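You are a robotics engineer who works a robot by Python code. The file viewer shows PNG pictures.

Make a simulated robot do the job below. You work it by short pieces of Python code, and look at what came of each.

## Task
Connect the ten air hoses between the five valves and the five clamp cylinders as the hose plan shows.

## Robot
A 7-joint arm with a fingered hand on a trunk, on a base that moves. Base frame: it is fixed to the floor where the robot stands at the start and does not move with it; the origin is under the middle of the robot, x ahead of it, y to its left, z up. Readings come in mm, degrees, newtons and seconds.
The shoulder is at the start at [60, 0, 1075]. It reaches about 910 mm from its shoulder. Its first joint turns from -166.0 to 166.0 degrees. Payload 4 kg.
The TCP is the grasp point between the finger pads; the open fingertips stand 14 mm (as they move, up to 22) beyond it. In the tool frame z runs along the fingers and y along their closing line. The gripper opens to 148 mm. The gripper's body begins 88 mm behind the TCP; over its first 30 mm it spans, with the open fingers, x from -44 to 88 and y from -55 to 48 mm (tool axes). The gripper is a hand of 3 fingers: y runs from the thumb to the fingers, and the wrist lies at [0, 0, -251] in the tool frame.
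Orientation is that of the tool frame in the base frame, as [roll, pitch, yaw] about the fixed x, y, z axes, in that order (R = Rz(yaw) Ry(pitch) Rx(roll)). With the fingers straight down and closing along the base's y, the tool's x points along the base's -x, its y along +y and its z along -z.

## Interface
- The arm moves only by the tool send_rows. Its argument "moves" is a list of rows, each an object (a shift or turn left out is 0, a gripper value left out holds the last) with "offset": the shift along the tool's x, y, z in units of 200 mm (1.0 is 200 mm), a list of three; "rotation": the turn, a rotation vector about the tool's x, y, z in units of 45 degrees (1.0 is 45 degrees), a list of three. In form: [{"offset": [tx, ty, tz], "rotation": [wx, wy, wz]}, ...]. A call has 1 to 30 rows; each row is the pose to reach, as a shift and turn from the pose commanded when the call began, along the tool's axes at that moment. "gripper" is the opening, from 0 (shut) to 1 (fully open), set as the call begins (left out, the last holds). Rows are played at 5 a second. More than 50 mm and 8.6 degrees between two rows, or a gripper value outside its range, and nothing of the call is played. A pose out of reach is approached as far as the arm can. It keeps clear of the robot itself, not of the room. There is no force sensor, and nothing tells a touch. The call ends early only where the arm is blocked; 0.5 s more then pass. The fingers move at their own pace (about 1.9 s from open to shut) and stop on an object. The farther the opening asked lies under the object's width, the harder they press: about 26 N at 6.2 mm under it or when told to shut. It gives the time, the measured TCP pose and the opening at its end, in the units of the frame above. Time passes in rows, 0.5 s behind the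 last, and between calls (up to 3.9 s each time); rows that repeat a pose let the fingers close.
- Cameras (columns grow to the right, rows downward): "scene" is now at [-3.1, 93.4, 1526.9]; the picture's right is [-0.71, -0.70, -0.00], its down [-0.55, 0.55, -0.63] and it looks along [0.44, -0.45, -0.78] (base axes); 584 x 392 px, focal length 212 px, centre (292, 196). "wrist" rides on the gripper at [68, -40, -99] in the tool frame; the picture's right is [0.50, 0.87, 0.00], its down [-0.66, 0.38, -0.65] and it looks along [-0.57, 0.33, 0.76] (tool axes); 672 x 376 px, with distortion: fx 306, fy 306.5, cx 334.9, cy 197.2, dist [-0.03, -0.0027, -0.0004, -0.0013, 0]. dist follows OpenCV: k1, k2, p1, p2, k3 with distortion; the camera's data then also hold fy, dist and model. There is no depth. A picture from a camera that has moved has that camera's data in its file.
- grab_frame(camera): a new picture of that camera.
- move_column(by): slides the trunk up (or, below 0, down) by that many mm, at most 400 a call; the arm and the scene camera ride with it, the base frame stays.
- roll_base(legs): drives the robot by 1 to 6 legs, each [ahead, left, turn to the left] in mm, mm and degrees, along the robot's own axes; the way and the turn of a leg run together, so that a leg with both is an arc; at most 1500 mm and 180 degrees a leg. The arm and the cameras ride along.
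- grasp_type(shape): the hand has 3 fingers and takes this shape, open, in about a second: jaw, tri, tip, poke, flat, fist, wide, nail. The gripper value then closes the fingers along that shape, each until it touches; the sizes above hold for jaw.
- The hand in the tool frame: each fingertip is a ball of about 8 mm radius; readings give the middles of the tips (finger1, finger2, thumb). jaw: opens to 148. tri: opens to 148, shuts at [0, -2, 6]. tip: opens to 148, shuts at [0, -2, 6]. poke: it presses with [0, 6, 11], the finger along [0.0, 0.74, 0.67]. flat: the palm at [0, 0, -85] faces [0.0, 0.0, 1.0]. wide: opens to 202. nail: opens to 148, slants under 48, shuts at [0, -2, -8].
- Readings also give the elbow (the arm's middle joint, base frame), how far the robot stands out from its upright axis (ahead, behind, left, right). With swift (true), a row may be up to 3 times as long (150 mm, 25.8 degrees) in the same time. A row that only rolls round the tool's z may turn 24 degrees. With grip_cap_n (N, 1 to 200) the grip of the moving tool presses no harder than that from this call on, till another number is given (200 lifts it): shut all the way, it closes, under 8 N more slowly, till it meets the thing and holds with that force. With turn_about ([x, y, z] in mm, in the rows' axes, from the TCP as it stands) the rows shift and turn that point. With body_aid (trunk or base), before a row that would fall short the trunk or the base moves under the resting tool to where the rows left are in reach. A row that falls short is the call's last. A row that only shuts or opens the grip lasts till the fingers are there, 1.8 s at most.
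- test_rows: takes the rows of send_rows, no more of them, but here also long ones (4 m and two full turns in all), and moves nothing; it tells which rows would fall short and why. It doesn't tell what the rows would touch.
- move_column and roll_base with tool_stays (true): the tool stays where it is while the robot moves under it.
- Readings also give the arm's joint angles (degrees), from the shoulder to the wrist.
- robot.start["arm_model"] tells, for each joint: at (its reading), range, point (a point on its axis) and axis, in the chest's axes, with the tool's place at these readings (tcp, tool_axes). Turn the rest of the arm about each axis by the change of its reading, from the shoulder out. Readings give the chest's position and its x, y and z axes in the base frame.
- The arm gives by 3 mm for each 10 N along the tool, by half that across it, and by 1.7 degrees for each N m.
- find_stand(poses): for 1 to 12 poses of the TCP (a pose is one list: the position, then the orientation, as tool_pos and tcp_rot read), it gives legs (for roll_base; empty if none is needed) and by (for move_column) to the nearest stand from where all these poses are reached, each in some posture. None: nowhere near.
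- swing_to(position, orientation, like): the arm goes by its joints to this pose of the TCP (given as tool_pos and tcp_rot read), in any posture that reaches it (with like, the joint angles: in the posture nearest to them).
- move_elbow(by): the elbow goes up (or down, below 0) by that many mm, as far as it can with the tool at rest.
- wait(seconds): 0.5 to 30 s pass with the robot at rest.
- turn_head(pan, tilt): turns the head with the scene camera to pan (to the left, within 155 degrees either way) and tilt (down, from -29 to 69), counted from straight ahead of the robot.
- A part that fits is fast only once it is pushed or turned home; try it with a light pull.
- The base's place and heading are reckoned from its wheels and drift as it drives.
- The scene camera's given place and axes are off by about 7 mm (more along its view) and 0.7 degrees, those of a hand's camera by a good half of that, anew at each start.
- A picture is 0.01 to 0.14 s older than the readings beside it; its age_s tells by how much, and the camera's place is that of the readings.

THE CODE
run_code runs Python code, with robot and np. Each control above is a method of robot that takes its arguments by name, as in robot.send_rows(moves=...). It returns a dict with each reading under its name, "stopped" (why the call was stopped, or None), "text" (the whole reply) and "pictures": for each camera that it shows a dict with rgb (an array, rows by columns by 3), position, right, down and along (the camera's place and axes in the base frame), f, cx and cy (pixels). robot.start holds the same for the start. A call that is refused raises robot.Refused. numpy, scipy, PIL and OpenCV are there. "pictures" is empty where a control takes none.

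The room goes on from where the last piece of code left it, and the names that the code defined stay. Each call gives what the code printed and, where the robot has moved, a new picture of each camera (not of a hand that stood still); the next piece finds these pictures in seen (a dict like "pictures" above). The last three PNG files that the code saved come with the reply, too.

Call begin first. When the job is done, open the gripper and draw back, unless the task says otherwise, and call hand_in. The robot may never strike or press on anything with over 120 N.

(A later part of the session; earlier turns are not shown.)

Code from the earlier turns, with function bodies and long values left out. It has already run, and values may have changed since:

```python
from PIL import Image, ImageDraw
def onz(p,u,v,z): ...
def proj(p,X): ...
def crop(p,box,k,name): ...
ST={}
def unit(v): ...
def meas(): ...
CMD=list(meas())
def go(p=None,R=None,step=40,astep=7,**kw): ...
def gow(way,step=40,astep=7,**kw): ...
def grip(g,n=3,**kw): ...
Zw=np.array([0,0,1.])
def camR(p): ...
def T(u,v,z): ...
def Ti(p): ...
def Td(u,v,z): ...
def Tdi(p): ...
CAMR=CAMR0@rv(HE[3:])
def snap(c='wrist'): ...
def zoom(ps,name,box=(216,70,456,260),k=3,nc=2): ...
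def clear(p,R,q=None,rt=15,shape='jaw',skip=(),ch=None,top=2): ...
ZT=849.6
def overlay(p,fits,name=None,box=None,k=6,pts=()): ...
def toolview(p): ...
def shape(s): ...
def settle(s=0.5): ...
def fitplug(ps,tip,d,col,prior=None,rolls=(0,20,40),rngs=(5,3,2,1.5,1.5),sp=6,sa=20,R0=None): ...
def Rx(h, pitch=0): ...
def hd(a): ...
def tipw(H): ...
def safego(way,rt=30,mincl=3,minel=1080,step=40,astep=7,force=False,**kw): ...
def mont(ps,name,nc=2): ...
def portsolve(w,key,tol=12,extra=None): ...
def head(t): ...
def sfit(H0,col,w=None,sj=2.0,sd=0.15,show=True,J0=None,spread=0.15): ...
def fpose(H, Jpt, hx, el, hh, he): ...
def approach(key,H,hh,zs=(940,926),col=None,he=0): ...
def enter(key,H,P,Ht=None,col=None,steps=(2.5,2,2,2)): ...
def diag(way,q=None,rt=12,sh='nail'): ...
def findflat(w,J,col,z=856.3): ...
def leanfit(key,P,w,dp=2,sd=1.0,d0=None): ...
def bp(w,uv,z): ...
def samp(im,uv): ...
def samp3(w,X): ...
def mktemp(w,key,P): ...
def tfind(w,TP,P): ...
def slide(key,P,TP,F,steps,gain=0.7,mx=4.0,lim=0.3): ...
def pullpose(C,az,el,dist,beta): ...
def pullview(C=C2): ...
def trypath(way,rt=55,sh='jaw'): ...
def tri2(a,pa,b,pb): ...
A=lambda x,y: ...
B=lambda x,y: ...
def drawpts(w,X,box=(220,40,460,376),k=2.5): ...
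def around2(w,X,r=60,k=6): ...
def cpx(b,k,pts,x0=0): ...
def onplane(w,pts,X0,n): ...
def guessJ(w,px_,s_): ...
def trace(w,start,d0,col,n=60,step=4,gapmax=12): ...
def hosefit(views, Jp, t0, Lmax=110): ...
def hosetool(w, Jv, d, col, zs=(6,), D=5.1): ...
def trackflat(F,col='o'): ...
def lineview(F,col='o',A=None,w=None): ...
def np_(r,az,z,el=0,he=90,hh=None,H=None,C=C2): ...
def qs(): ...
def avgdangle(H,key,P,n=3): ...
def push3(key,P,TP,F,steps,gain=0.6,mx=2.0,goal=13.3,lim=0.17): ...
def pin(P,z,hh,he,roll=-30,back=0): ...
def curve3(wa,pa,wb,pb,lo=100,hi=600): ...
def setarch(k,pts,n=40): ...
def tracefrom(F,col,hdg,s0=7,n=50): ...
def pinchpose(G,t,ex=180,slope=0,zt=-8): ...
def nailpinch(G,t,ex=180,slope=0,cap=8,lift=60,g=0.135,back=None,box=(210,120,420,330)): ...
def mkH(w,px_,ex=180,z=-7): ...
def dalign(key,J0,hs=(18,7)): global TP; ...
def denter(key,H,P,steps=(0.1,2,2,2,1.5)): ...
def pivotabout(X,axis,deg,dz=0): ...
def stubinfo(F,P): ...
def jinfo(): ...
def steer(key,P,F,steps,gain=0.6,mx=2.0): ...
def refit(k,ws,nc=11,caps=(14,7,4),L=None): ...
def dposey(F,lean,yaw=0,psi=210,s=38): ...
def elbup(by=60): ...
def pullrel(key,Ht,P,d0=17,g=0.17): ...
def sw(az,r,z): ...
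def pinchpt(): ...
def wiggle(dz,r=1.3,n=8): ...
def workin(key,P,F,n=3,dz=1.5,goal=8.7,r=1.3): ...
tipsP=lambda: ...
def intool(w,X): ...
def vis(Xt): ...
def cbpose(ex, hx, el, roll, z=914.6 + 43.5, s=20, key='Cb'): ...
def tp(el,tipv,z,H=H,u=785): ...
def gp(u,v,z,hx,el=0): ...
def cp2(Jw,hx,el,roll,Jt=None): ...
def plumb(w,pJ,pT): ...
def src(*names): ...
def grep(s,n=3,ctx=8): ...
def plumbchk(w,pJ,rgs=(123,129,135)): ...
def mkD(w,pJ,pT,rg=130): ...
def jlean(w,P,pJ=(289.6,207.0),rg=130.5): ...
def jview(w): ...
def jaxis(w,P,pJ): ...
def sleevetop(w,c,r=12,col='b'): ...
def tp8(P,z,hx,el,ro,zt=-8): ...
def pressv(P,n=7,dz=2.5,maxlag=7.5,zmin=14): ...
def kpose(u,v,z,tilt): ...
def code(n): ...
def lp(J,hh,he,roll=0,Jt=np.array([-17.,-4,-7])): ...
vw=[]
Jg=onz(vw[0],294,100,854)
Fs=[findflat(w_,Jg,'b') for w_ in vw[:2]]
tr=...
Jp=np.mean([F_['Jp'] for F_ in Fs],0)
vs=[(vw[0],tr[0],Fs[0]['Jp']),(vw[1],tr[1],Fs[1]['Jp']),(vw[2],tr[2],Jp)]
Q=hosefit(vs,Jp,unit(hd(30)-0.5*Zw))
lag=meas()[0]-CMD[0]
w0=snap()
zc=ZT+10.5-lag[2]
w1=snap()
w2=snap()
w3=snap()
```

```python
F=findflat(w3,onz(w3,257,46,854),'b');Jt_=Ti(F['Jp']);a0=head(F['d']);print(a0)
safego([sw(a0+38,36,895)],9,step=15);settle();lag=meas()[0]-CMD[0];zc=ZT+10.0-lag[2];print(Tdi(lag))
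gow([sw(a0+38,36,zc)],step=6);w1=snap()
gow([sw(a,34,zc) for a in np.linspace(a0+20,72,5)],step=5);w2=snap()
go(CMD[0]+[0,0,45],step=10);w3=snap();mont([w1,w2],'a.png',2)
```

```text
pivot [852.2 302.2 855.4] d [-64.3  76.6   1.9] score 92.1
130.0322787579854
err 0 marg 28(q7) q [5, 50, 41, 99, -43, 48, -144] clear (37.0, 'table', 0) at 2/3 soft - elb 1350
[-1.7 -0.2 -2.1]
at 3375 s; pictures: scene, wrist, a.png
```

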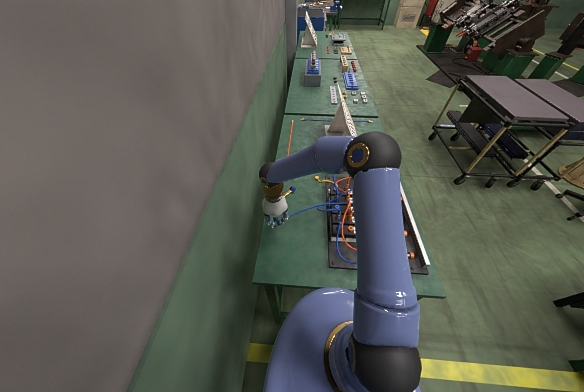

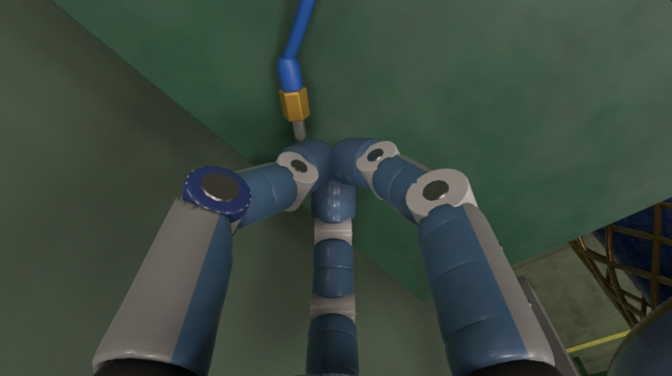

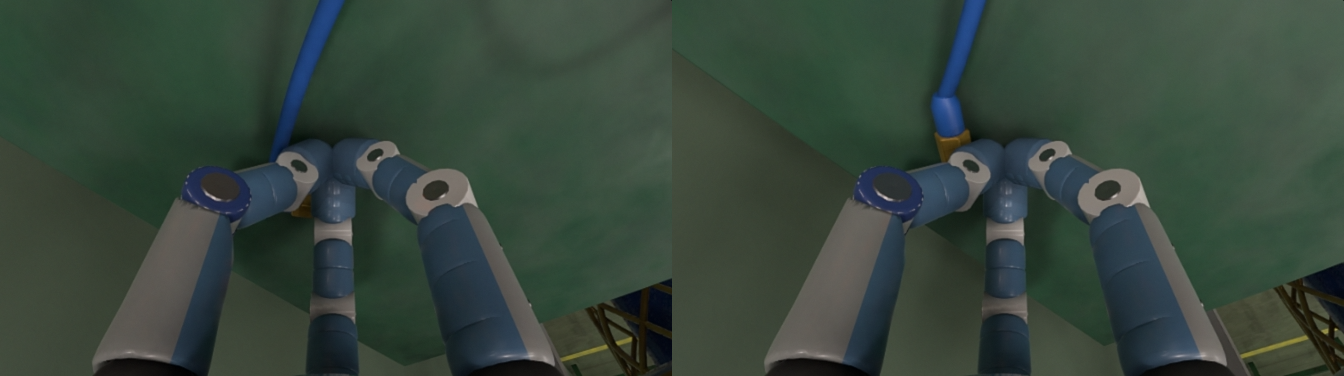

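```python
go(CMD[0]+Td(-35,-10,25),step=15);shape('nail');grip(0.17,n=5)
vw=[]
for pt,a in (((850,275,920),215),((835,305,912),175),((848,296,895),205)):
    safego([(T(*pt),Rx(hd(a),0))],22,step=25,astep=7);settle();vw.append(snap())
Jg=onz(w3,288,60,854);Fs=[findflat(w_,Jg,'b') for w_ in vw]
tr=[tracefrom(F_,'b',32,n=n_) for F_,n_ in zip(Fs,(50,30,45))];print([len(t_) for t_ in tr])
vs=[(w_,t_,F_['Jp']) for w_,t_,F_ in zip(vw,tr,Fs)];Jp=np.mean([F_['Jp'] for F_ in Fs],0);Jp[2]=max(Jp[2],T(0,0,854.2)[2])
Q=hosefit(vs,Jp,unit(hd(32)-0.18*Zw),Lmax=90);print(Ti(Q[[0,12,24,36,48,70,110]]).round(1))
mont([drawpts(w_,Q[::6]-Jp+Jv,(200,0,500,220),2) for w_,_,Jv in vs],'a.png',2)
```

```text
err 0 marg 12(q7) q [2, 55, 45, 86, -44, 57, -160] clear (70.5, 'table', 0) at 3/4 soft - elb 1326
err 0 marg 16(q7) q [0, 49, 37, 96, -37, 48, -122] clear (62.5, 'table', 0) at 8/9 soft - elb 1330
err 0 marg 24(q7) q [1, 54, 41, 92, -44, 51, -148] clear (45.5, 'table', 0) at 5/6 soft - elb 1329
pivot [856.7 293.6 854.9] d [58.3 81.2  3.1] score 62.2
pivot [858.2 294.1 853.5] d [57.2 82.   3.5] score 61.2
pivot [856.2 294.7 853.6] d [58.  81.4  4.1] score 59.5
[50, 30, 45]
cost 1.7 [(15, 24, 16), (25, 25, 16), (40, 26, 14), (60, 26, 13), (100, 25, 13)]
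[[857.  294.1 854.2]
 [848.4 290.3 857. ]
 [839.9 286.2 859.5]
 [831.3 281.8 861.6]
 [822.7 277.5 863.4]
 [806.9 269.6 866.7]
 [777.9 256.9 875.1]]
at 3385 s; pictures: scene, wrist, a.png
```

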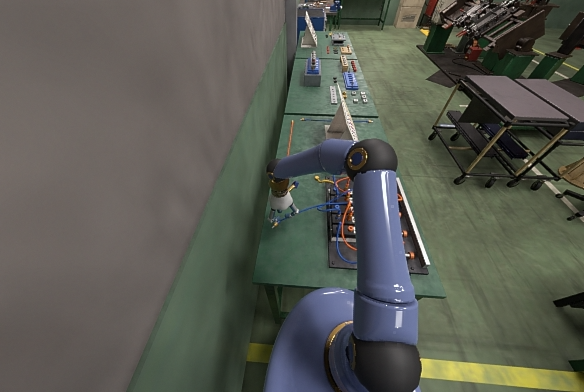

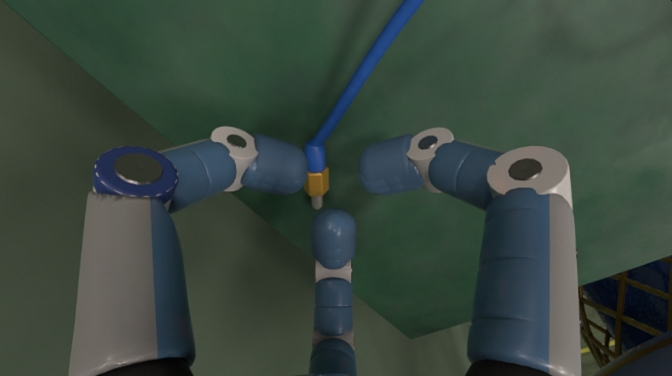

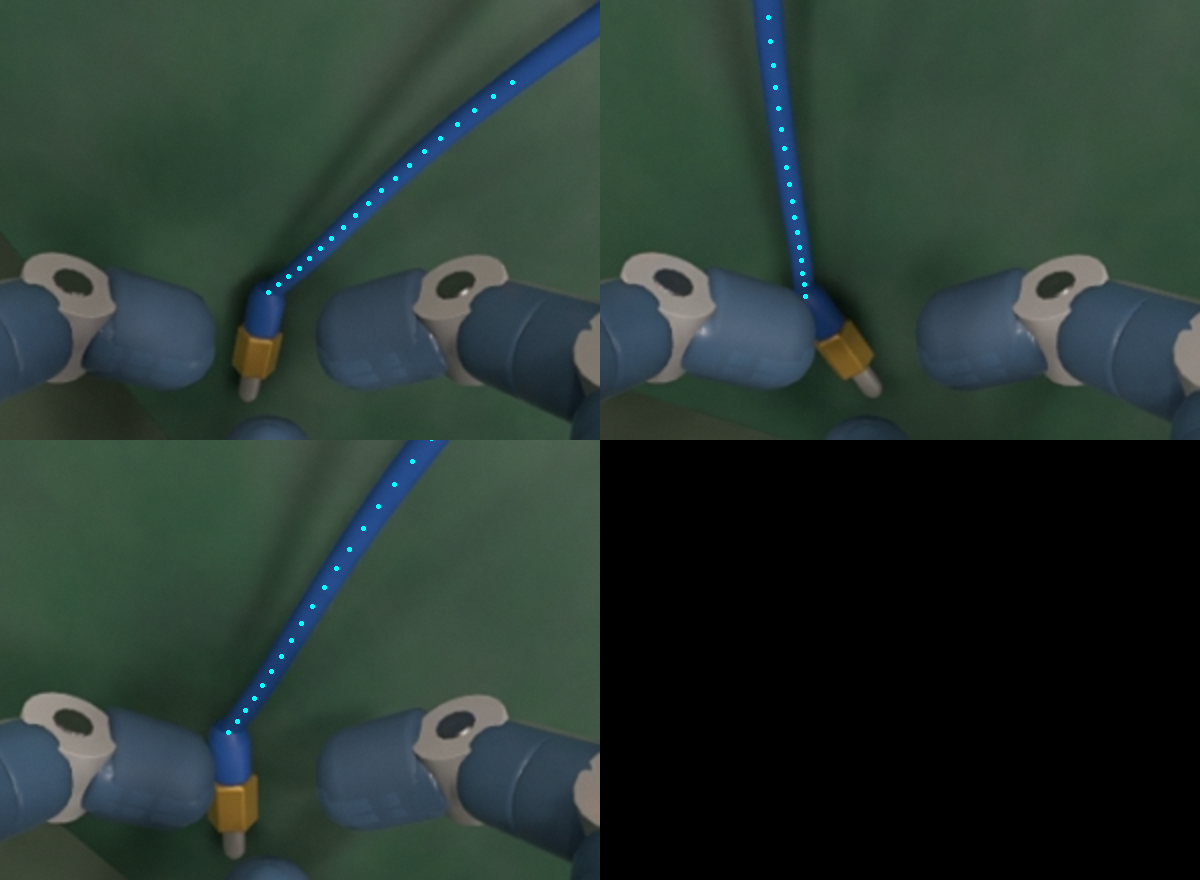

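```python
t=unit(Q[10]-Q[38]);G=Q[23].copy();G[2]=T(0,0,858.6)[2];print(head(t))
w2=nailpinch(G,t,slope=8,back=8*unit(t*[1,1,0]),lift=65)
```

```text
26.129727387250465
err 0 marg 27(q7) q [-6, 57, 35, 91, -50, 51, -142] clear (8.8, 'table', 12) at 2/3 soft - elb 1315
lag [-0.3  0.4  0.2]
at [-2.6 -1.3  0.3]
closed 4.8 [[11.0, 6.4, -7.2], [-10.6, 5.4, -7.8], [0.6, -11.2, -8.4]]
4.3 [[9.9, 6.0, -6.4], [-10.6, 6.9, -6.9], [0.2, -10.9, -7.3]]
at 3394 s; pictures: scene, wrist, a.png
```

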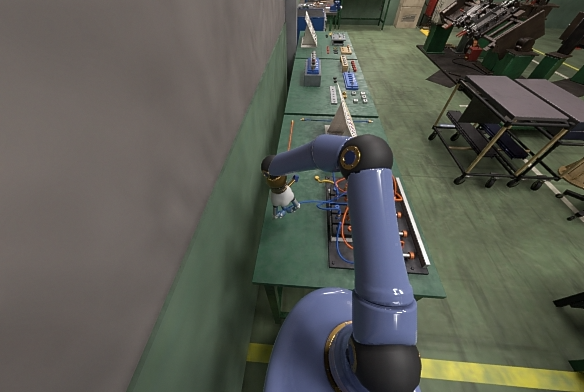

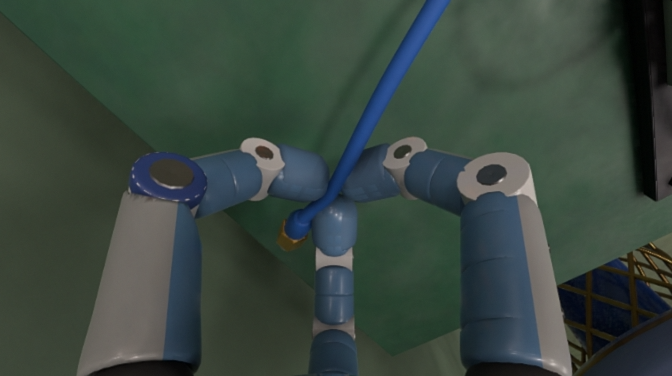

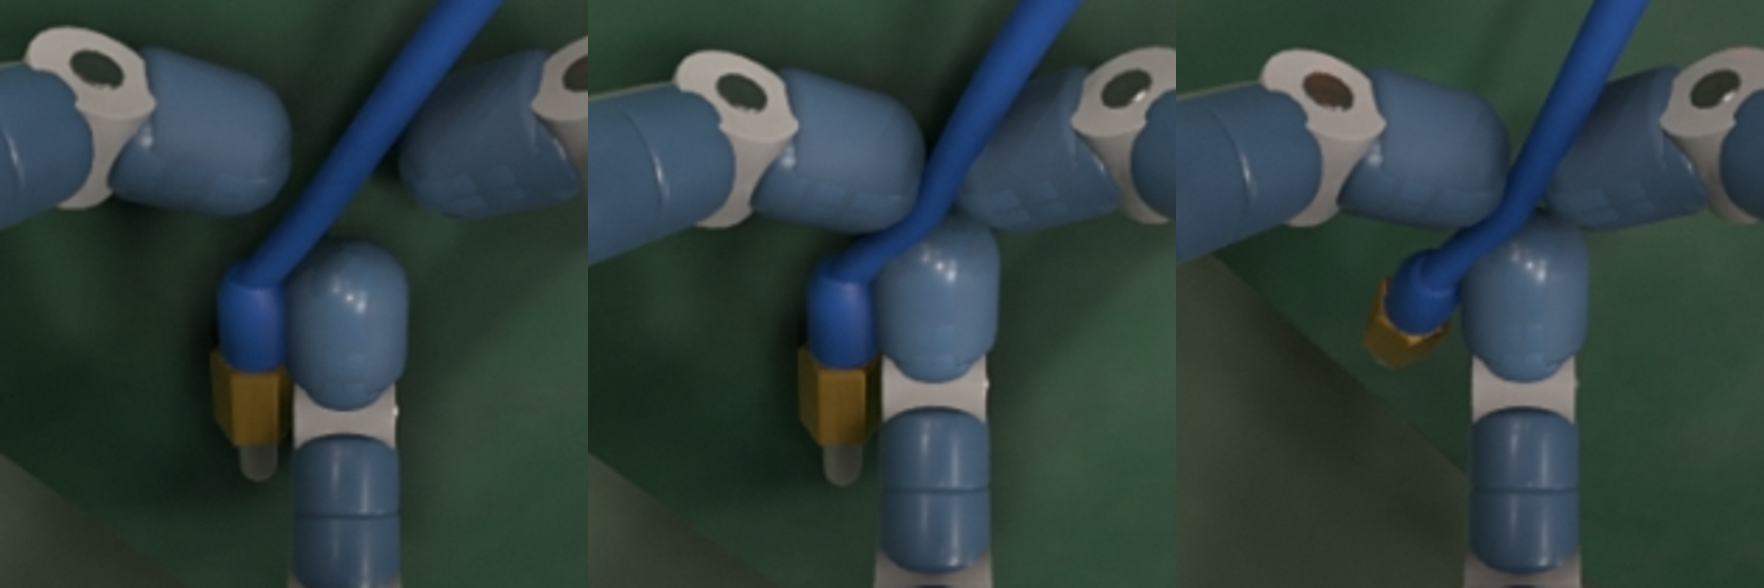

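```python
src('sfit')
Hn=mkH(w2,(299.5,215));tv=toolview(w2);best=None
for d in ([-0.6,0.2,0.75],[-0.7,0.1,0.7],[-0.8,0.2,0.55]):
    d=unit(np.array(d));F=fitplug([tv],Hn['J']+46*d,d,'b',prior=lambda t,dd:(t-46*dd-Hn['J'])/2.5,rngs=(8,6,4,3,2,1.5),sp=15,sa=40,rolls=(0,30))
    if F and (best is None or F['score']>best['score']): best=F
print(best['tip'],best['d'].round(2),best['score'],best['tip']-46*best['d']);Image.fromarray(overlay(tv,[best],k=5)).save('a.png')
Hn['d']=unit(np.array([-1,-0.1,0.]));Hn['tip']=Hn['J']+46*Hn['d']
way=[fpose(Hn,(815,245,960),195,20,15,70),fpose(Hn,(770,190,990),185,38,8,52),fpose(Hn,(715,150,1000),180,55,3,35),fpose(Hn,(670,138,995),180,63,0,27),fpose(Hn,(620,145,985),180,65,0,25),fpose(Hn,(620,145,955),180,65,0,25)]
q=diag(way)
```

```text
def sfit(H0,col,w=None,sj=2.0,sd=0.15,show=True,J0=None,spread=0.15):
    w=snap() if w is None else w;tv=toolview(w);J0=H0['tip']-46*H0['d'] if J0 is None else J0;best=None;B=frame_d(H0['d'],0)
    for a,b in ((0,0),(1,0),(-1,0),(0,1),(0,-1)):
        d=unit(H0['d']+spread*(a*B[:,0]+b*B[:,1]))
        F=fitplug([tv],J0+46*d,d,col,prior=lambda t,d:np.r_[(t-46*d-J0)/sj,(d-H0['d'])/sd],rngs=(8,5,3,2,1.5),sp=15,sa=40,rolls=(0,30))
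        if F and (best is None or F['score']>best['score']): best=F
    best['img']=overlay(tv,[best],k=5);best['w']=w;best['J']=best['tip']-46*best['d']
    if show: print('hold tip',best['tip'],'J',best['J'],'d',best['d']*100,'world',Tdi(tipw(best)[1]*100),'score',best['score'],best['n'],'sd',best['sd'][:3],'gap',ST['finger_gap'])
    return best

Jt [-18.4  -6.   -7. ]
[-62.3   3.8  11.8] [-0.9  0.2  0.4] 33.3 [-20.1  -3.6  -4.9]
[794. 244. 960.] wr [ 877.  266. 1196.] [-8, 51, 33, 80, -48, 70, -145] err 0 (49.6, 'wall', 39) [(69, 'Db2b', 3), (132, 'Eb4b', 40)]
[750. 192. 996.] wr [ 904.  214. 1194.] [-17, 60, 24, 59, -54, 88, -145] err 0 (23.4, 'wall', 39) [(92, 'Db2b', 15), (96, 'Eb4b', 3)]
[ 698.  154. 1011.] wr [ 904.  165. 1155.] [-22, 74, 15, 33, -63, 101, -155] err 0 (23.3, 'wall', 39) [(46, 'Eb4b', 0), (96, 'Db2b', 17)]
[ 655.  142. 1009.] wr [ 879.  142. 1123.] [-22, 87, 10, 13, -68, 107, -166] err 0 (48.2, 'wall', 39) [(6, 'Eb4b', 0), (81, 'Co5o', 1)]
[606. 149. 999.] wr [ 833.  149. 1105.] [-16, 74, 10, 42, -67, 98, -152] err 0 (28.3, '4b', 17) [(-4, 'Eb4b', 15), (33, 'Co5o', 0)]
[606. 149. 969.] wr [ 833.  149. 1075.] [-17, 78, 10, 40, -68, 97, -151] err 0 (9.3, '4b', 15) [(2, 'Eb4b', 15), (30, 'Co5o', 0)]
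at 3394 s; pictures: a.png
```

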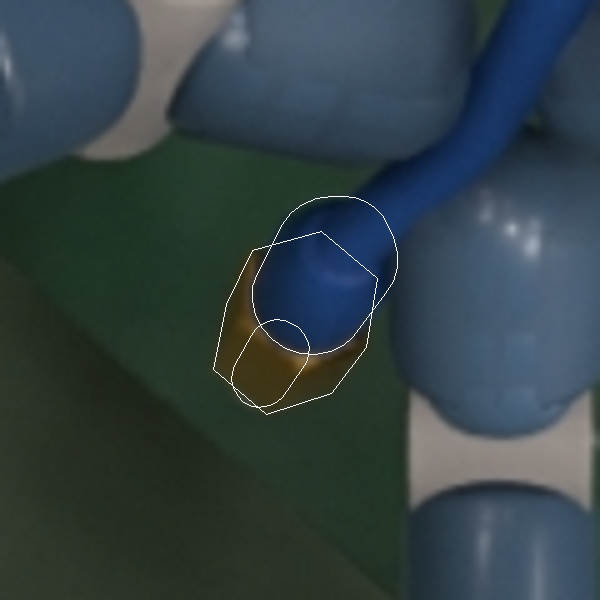

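```python
print(grip(0,n=2,grip_cap_n=12))
way=[fpose(Hn,(810,245,960),195,20,15,70),fpose(Hn,(760,190,990),185,38,10,52),fpose(Hn,(705,150,1000),180,55,6,35)]
safego(way,12,step=10,astep=3.5);settle(1);qs();w=snap();crop(snap('scene'),(250,120,450,270),5,'a.png');zoom([w],'b.png',(200,150,380,376),4,1)
```

```text
(4.5, [[9.9, 6.0, -6.4], [-10.6, 6.9, -6.9], [0.2, -10.9, -7.3]])
err 0 marg 18(q6) q [-20, 69, 15, 44, -63, 97, -150] clear (32.0, 'wall', 39) at 9/12 soft (37, 'Eb4b', 0) elb 1242
[-21, 69, 14, 44, -63, 97, -150] gap 4.4
at 3401 s; pictures: scene, wrist, a.png, b.png
```

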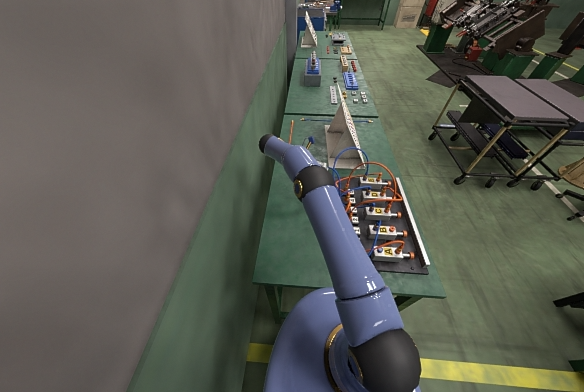

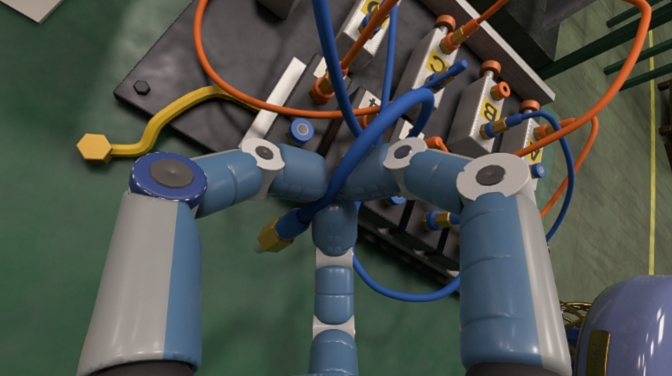

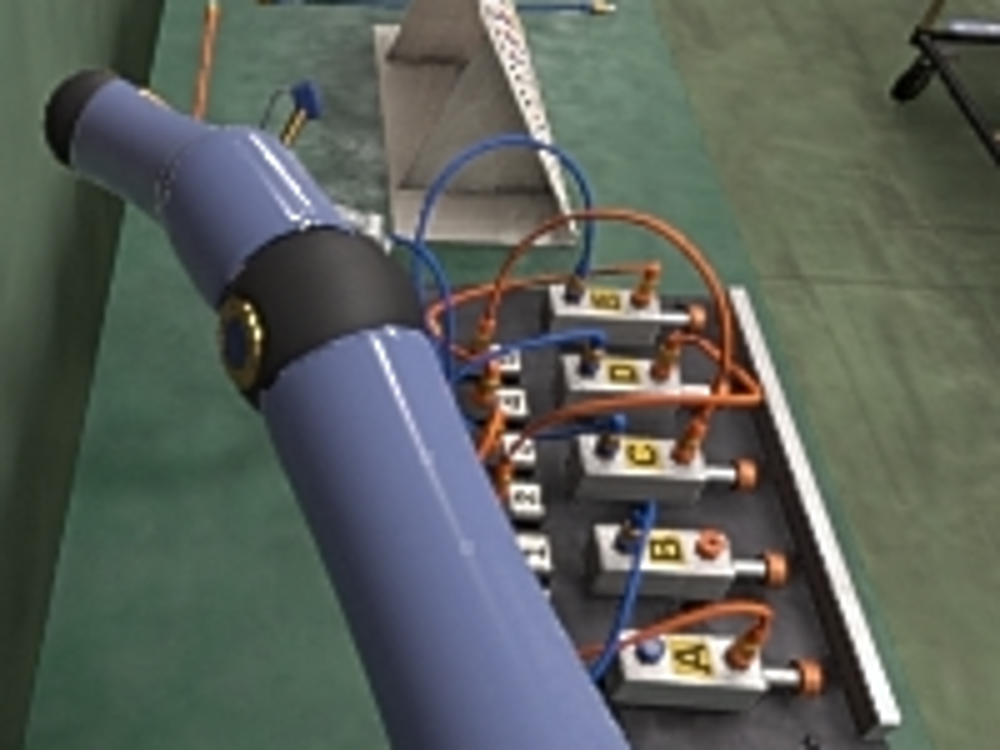

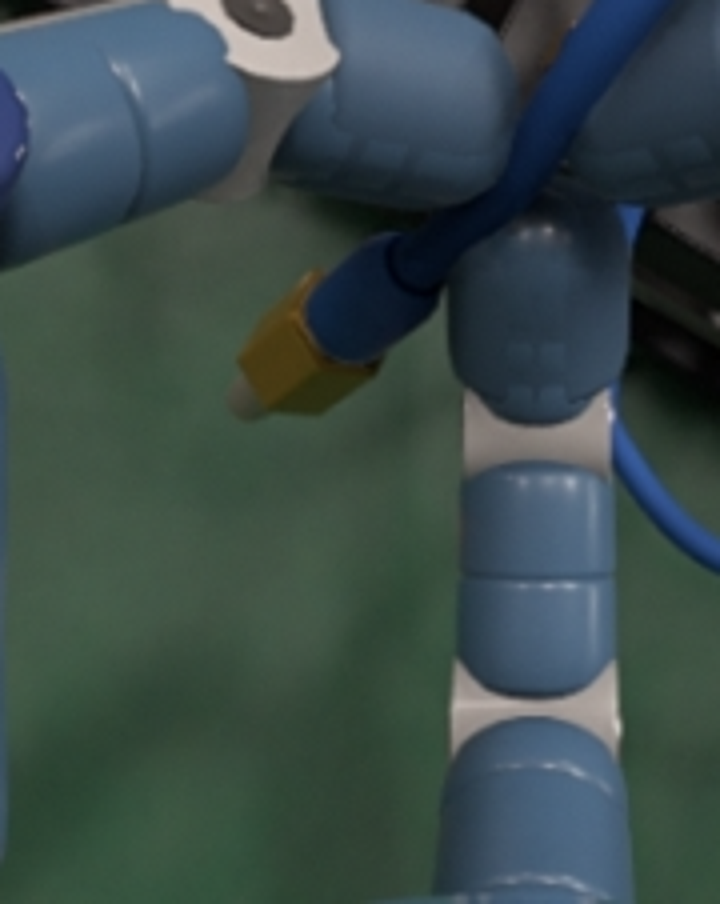

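```python
Hg=dict(d=unit(np.array([-0.92,-0.08,0.35])));Hg['tip']=Hn['J']+46*Hg['d']
H=sfit(Hg,'b',w,sj=1.5,sd=0.25);Image.fromarray(H['img']).save('a.png');print('plumb in tool',(-camR(w)@CAMR.T)[2].round(2))
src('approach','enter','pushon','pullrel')
```

```text
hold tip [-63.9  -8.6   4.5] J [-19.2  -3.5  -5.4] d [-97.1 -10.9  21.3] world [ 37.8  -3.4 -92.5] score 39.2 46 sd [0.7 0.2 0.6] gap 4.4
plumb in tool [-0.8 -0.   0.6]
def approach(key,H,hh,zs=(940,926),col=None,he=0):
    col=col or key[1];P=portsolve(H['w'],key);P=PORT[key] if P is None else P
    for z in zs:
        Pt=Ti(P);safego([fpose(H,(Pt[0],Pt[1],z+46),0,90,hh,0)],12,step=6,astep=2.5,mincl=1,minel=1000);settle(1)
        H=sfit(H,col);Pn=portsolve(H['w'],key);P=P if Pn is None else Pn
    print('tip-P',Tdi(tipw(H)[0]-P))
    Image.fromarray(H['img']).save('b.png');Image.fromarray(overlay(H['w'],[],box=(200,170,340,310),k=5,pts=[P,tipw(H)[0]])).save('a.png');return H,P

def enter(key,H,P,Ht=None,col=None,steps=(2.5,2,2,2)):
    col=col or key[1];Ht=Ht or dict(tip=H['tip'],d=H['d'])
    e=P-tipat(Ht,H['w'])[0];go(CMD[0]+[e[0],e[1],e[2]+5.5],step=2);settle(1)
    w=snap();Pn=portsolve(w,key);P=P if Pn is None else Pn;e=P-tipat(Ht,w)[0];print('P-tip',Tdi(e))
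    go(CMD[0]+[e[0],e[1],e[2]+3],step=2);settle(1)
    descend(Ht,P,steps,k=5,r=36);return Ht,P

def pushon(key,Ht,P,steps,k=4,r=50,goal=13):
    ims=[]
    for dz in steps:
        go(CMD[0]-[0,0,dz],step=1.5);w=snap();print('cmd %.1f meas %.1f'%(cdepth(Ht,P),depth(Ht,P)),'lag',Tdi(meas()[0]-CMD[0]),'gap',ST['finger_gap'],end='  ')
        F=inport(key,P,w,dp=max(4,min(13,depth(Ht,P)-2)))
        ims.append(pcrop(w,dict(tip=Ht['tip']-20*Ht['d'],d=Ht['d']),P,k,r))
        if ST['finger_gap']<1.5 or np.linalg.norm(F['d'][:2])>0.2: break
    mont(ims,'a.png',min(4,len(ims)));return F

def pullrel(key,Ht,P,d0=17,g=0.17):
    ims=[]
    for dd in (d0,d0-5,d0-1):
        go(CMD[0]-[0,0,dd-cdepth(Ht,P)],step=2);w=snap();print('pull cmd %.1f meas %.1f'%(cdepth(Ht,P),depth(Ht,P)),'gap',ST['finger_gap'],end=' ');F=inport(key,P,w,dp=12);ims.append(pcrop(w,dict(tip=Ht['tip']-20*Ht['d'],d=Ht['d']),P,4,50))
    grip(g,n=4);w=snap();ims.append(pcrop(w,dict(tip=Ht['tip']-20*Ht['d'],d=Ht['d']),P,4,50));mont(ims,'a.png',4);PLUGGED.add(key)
at 3401 s; pictures: a.png
```

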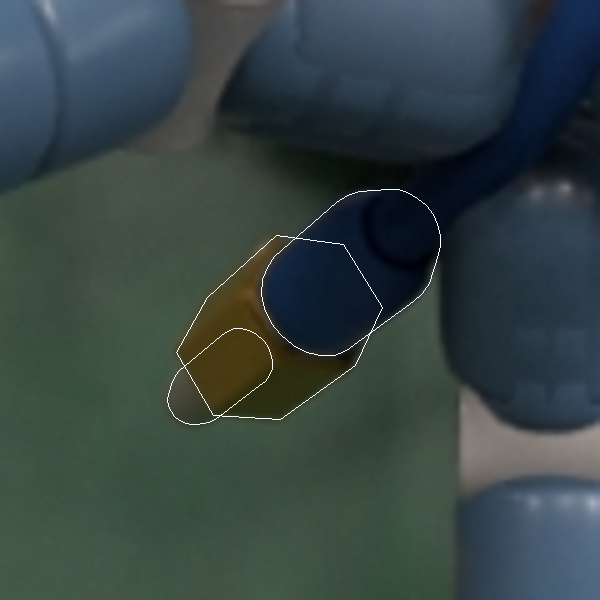

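```python
Hh=dict(H);Hh['d']=unit(np.array([-0.985,-0.11,0.15]));Hh['tip']=H['J']+46*Hh['d']
way=[fpose(Hh,(690,140,985),180,80,8,10),fpose(Hh,(665,135,976),0,90,8,0),fpose(Hh,(640,138,974),0,90,8,0),fpose(Hh,(620,145,974),0,90,8,0),fpose(Hh,(620,145,947),0,90,8,0)]
q=diag(way)
```

```text
[ 679.  140. 1002.] wr [ 914.  174. 1081.] [-25, 80, 7, 33, -72, 101, -156] err 0 (12.8, 'wall', 39) [(26, 'Eb4b', 0), (77, 'Db2b', 19)]
[657. 135. 994.] wr [ 902.  170. 1032.] [-26, 88, 2, 26, -76, 103, -159] err 0 (24.6, 'wall', 39) [(6, 'Eb4b', 1), (62, 'Db2b', 19)]
[632. 138. 992.] wr [ 877.  173. 1030.] [-24, 82, 2, 39, -76, 100, -153] err 0 (29.8, '4b', 17) [(-3, 'Eb4b', 0), (50, 'Db2b', 19)]
[612. 145. 992.] wr [ 857.  180. 1030.] [-22, 78, 2, 48, -76, 98, -148] err 0 (13.3, '4b', 18) [(-7, 'Eb4b', 17), (38, 'Db2b', 19)]
[612. 145. 965.] wr [ 857.  180. 1003.] [-22, 82, 2, 44, -76, 97, -148] err 0 (7.3, '4b', 17) [(8, 'Eb4b', 5), (21, 'Db2b', 19)]
at 3401 s; pictures: none, as the robot has not moved
```

```python
way=[fpose(Hh,(685,140,988),180,75,12,15),fpose(Hh,(662,135,977),0,90,11,0),fpose(Hh,(640,138,974),0,90,9,0)]
safego(way[:2],12,step=6,astep=2.5,minel=1000);settle(1);w1=snap();qs()
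safego(way[2:],12,step=5,astep=2.5,minel=1000);settle(1);w=snap();qs();H=sfit(Hh,'b',w,sj=1.5,sd=0.25);mont([w1],'a.png',1);crop(snap('scene'),(250,120,450,270),5,'b.png')
```

```text
err 0 marg 16(q6) q [-25, 82, 2, 39, -77, 99, -153] clear (27.7, 'wall', 39) at 4/7 soft (3, 'Eb4b', 1) elb 1168
[-26, 82, 2, 40, -77, 99, -153] gap 4.4
err 0 marg 16(q6) q [-24, 81, 2, 42, -76, 99, -152] clear (29.3, '4b', 17) at 0/1 soft (-3, 'Eb4b', 0) elb 1173
[-24, 80, 1, 42, -76, 99, -151] gap 4.4
hold tip [-65.1  -8.1   3.3] J [-19.9  -3.1  -3.8] d [-98.2 -10.9  15.4] world [  -1.4   -0.1 -100. ] score 33.5 42 sd [0.7 0.2 0.6] gap 4.4
at 3409 s; pictures: scene, wrist, a.png, b.png
```

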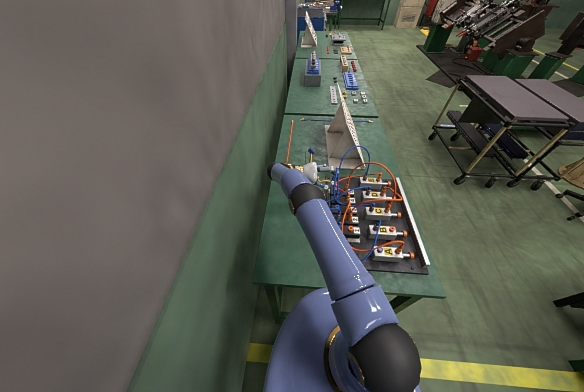

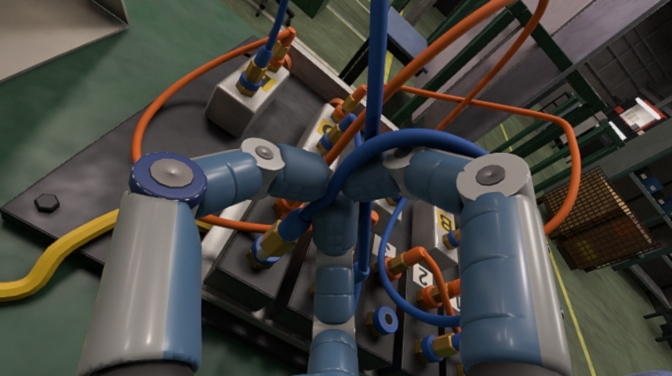

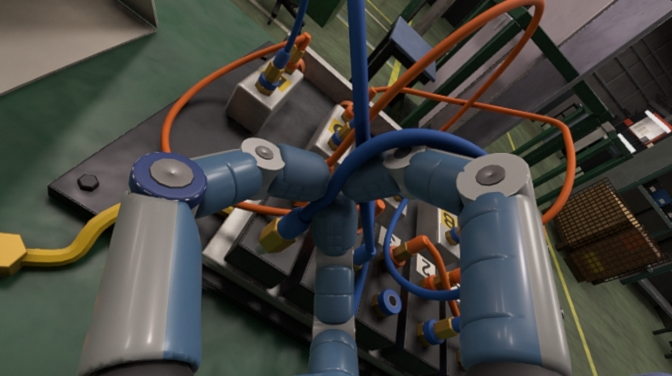

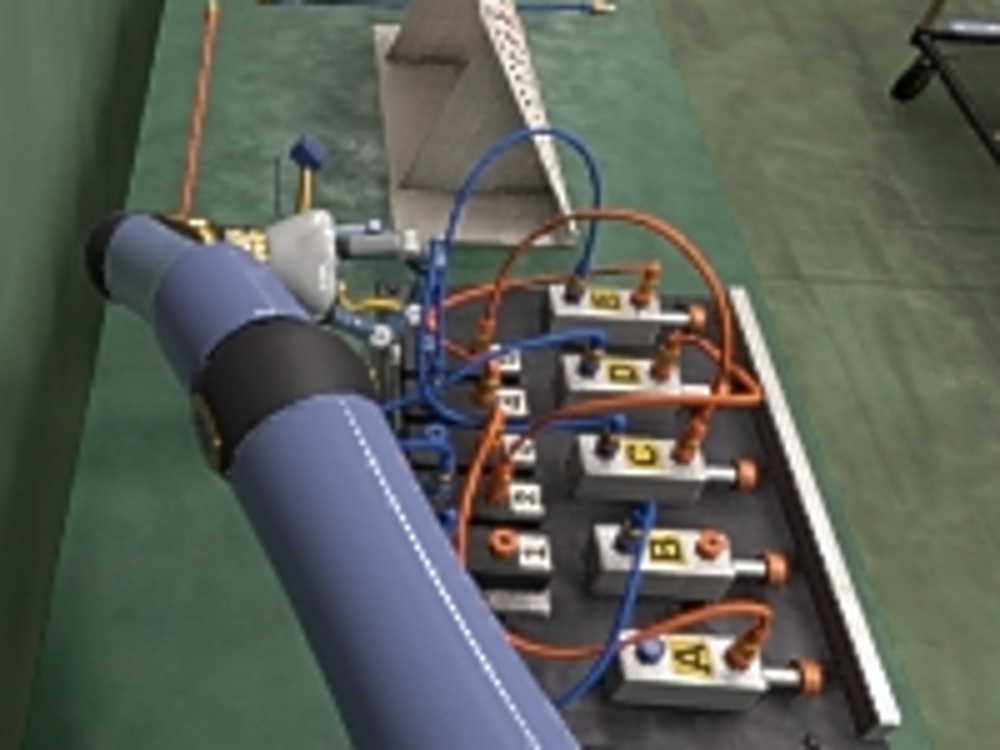

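```python
Hh=dict(H)
safego([fpose(Hh,(620,144,980),0,90,8,0)],12,step=4,astep=2.5,minel=1000);settle(1);w=snap();qs();H=sfit(Hh,'b',w,sj=1.5,sd=0.2)
P=portsolve(w,'5b');print(Tdi(tipw(H)[0]-P),proj(w,P));Image.fromarray(overlay(w,[],box=(200,170,340,310),k=6,pts=[P,tipw(H)[0]])).save('a.png')
```

```text
err 0 marg 18(q6) q [-22, 77, 1, 48, -75, 97, -149] clear (19.2, '4b', 18) at 0/1 soft (-8, 'Eb4b', 17) elb 1195
[-21, 77, 4, 48, -78, 98, -148] gap 4.4
hold tip [-64.7  -7.5  -0.8] J [-19.1  -2.8  -3.8] d [-99.3 -10.3   6.5] world [  7.9   1.9 -99.7] score 45.5 57 sd [0.7 0.2 0.6] gap 4.4
solve n 2 True d [-3.7  0.6  0.4] rot [ 0.1 -0.   0. ] rms 0.0
[ 3.   0.1 22.5] [[245.4 269.9]]
at 3412 s; pictures: scene, wrist, a.png
```

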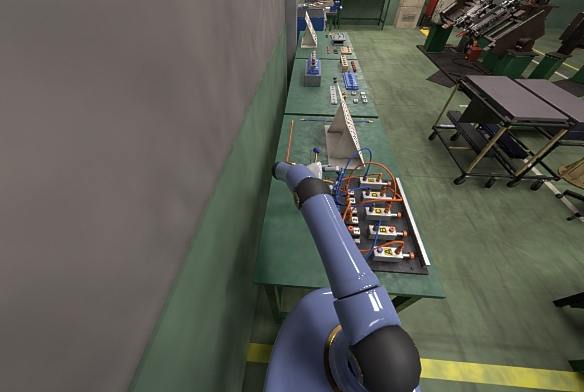

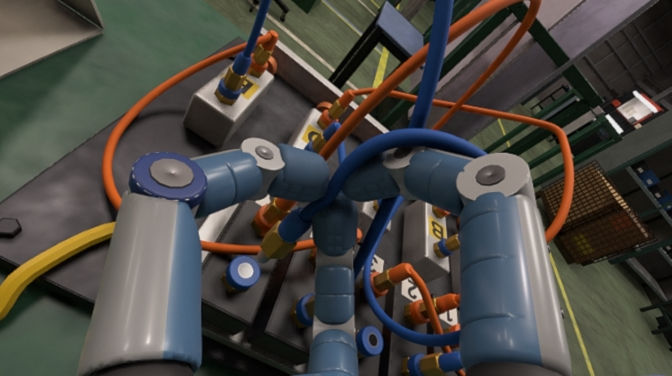

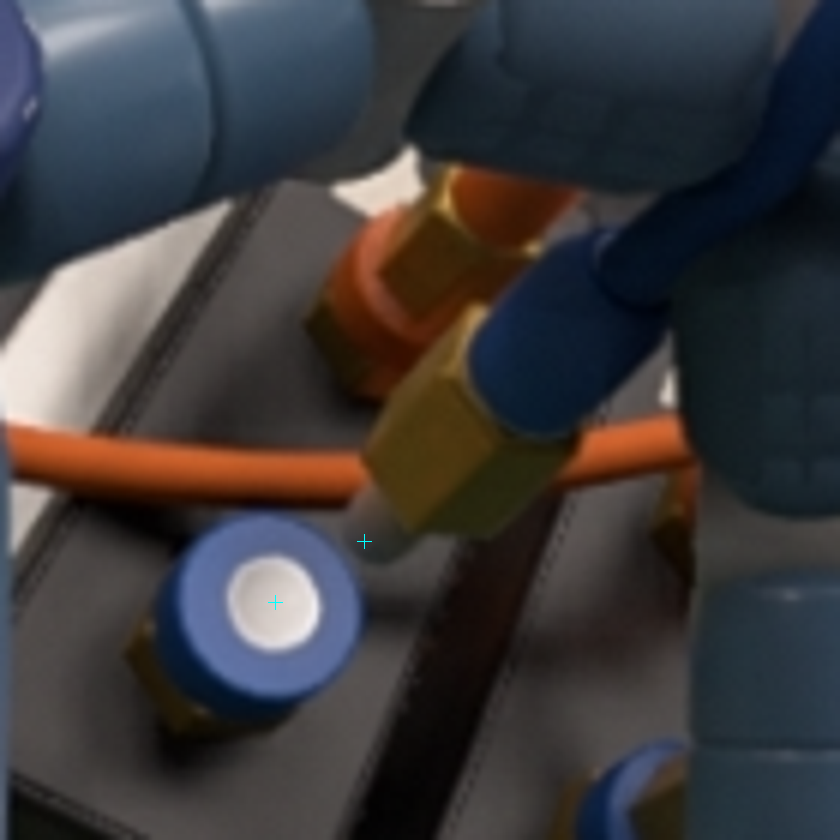

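```python
TP=mktemp(w,'5b',P)
H,P=approach('5b',H,8,zs=(934,926));print(clear(*meas(),None,12,'nail',top=3))
```

```text
solve n 2 True d [-3.7  0.6  0.4] rot [ 0.1 -0.   0. ] rms 0.0
err 0 marg 15(q6) q [-23, 80, 2, 46, -79, 100, -148] clear (14.5, '4b', 18) at 1/2 soft (-8, 'Eb4b', 17) elb 1178
hold tip [-64.6  -6.9  -3.9] J [-18.8  -3.   -4. ] d [-99.6  -8.6   0.2] world [  5.5   2.5 -99.8] score 42.4 50 sd [1.  0.3 0.8] gap 4.4
solve n 2 True d [-3.2  0.4  1.7] rot [ 0.1 -0.  -0.1] rms 0.1
err 0 marg 13(q6) q [-23, 84, 0, 42, -81, 102, -148] clear (9.0, '4b', 18) at 0/1 soft (-5, 'Eb4b', 17) elb 1154
hold tip [-65.5  -6.7  -4.4] J [-19.8  -2.5  -2.8] d [-99.5  -9.3  -3.4] world [   3.    -0.3 -100. ] score 46.2 56 sd [0.9 0.3 0.8] gap 4.4
solve n 2 True d [-3.3  0.5  0.5] rot [ 0.1 -0.   0. ] rms 0.0
tip-P [-1.2  0.6 12.1]
[(7.9, '4b', 18), (37.5, '5o', 15), (38.7, '5b', 18)]
at 3418 s; pictures: scene, wrist, b.png, a.png
```

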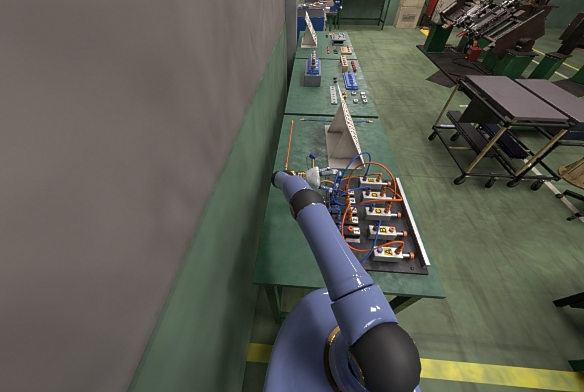

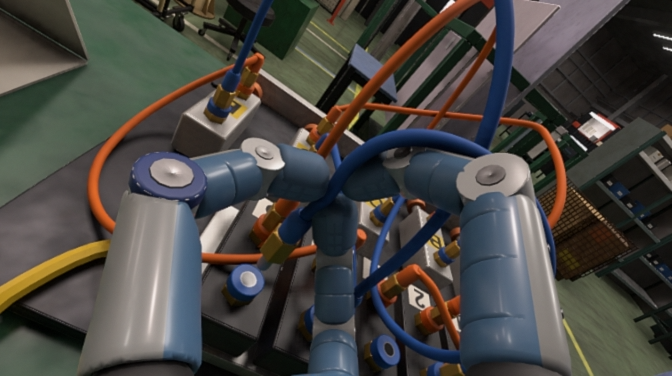

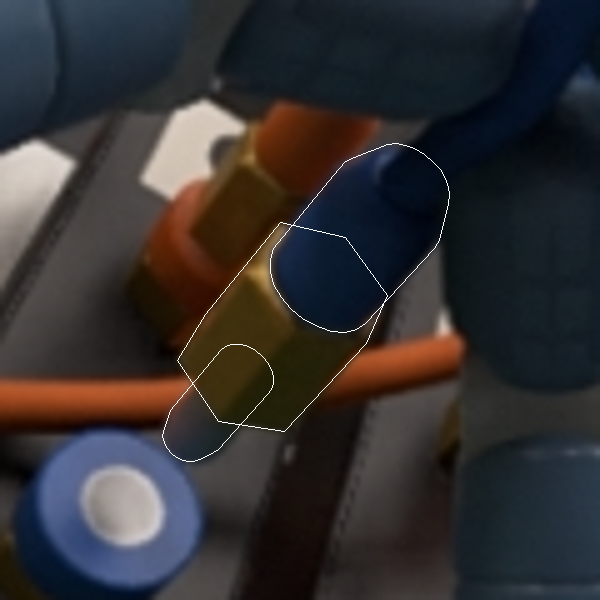

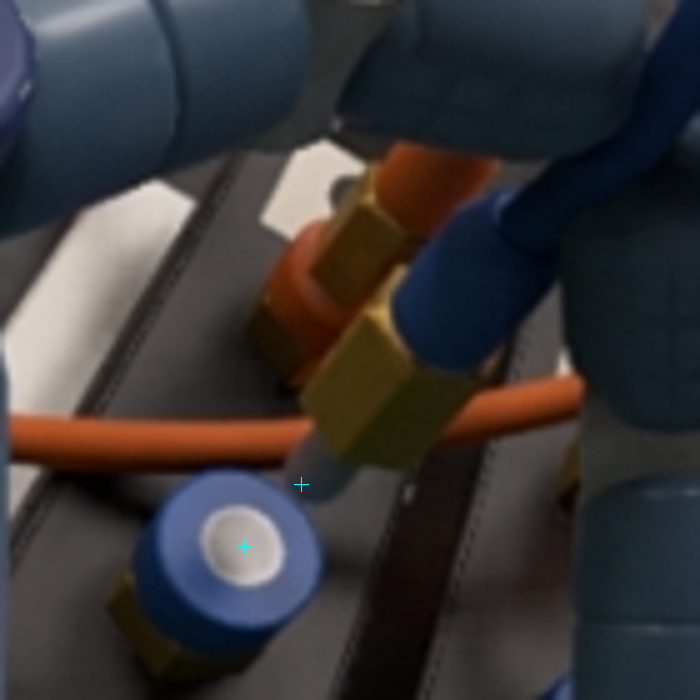

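```python
H,P=approach('5b',H,4.5,zs=(925,));print(clear(CMD[0]-[0,0,25],CMD[1],None,12,'nail',top=3))
Ht,P=enter('5b',H,P)
```

```text
solve n 2 True d [-3.3  0.5  0.5] rot [ 0.1 -0.   0. ] rms 0.0
err 0 marg 8(q6) q [-24, 93, -2, 26, -81, 107, -156] clear (11.7, '4b', 18) at 0/1 soft (-4, 'Eb4b', 15) elb 1105
hold tip [-64.3  -6.2  -8.2] J [-18.6  -2.9  -3.7] d [-99.3  -7.1  -9.6] world [  5.3   2.3 -99.8] score 44.6 57 sd [0.7 0.2 0.5] gap 4.5
solve n 2 True d [-3.1 -0.5 -0.5] rot [-0.1  0.   0. ] rms 0.1
tip-P [ 1.6  1.2 12.9]
[(9.4, '4b', 17), (12.3, 'valves', 19), (17.3, '5b', 17)]
solve n 1 False d [-3.8  0.5  0.3] rot [ 0. -0.  0.] rms 0.0
P-tip [-0.1  0.4 -6.3]
cmd 2.0 meas -0.7 lag [-2.7  1.   2.7] gap 4.5
cmd 4.0 meas 2.9 lag [-1.1  1.2  1.1] gap 4.5
cmd 6.0 meas 2.1 lag [-0.7  1.5  3.9] gap 4.5
cmd 8.0 meas 5.2 lag [-1.5  2.6  2.8] gap 4.8
at 3428 s; pictures: scene, wrist, b.png, a.png
```

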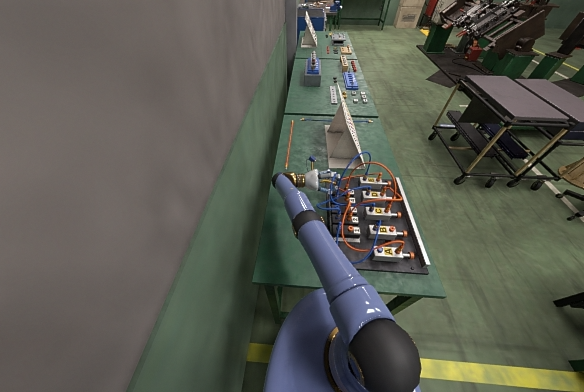

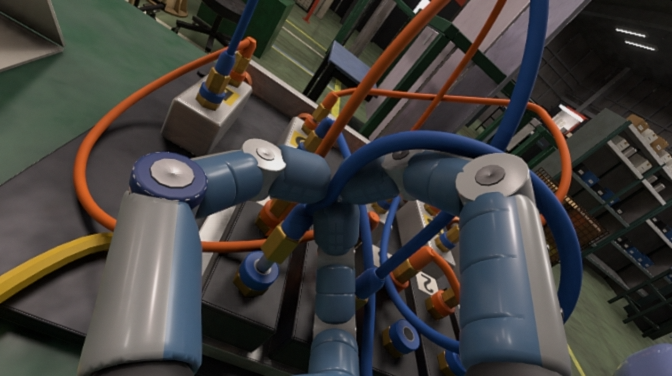

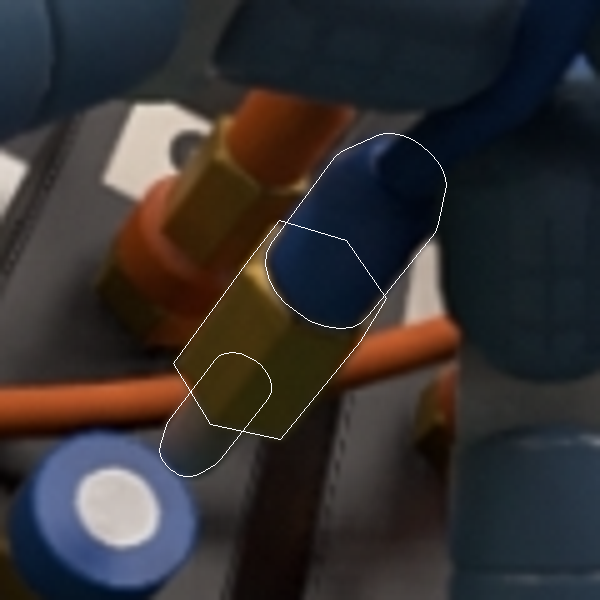

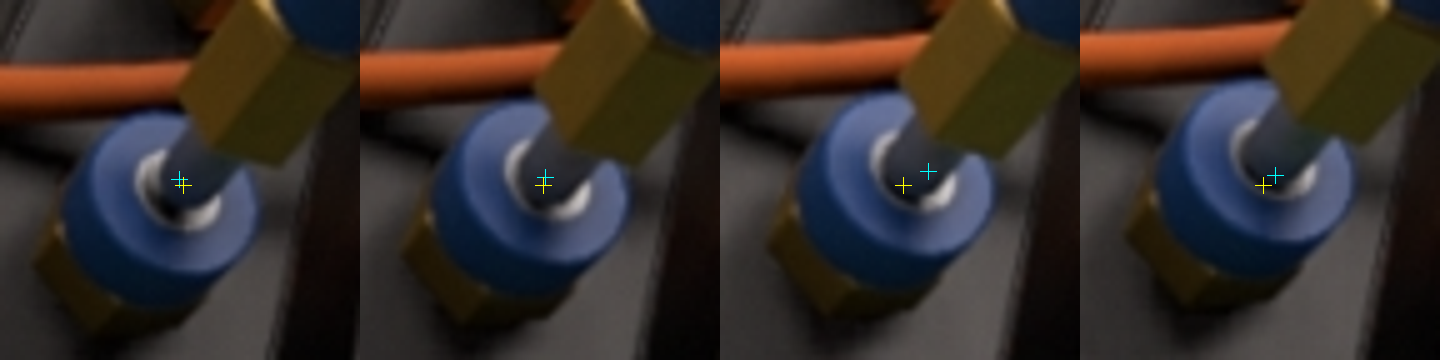

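```python
w=snap();Pq=tfind(w,TP,P);F=leanfit('5b',Pq,w,2,2);print(pinchpt(),ST['fingertips']);Image.fromarray(F['img']).resize((900,900),Image.BICUBIC).save('a.png');zoom([w],'b.png',(220,150,380,310),5,1)
```

```text
[port [-1.5 -1.2] ncc 0.62] depth 3.5 lean(top) [-11.2   3.9] score 44.5 56 tcp-P [-3.3  3.4 59.7]
[ 3.   1.5 55.1] [[9.8, 6.0, -8.4], [-8.9, 6.6, -7.6], [0.8, -10.0, -8.3]]
at 3428 s; pictures: a.png, b.png
```

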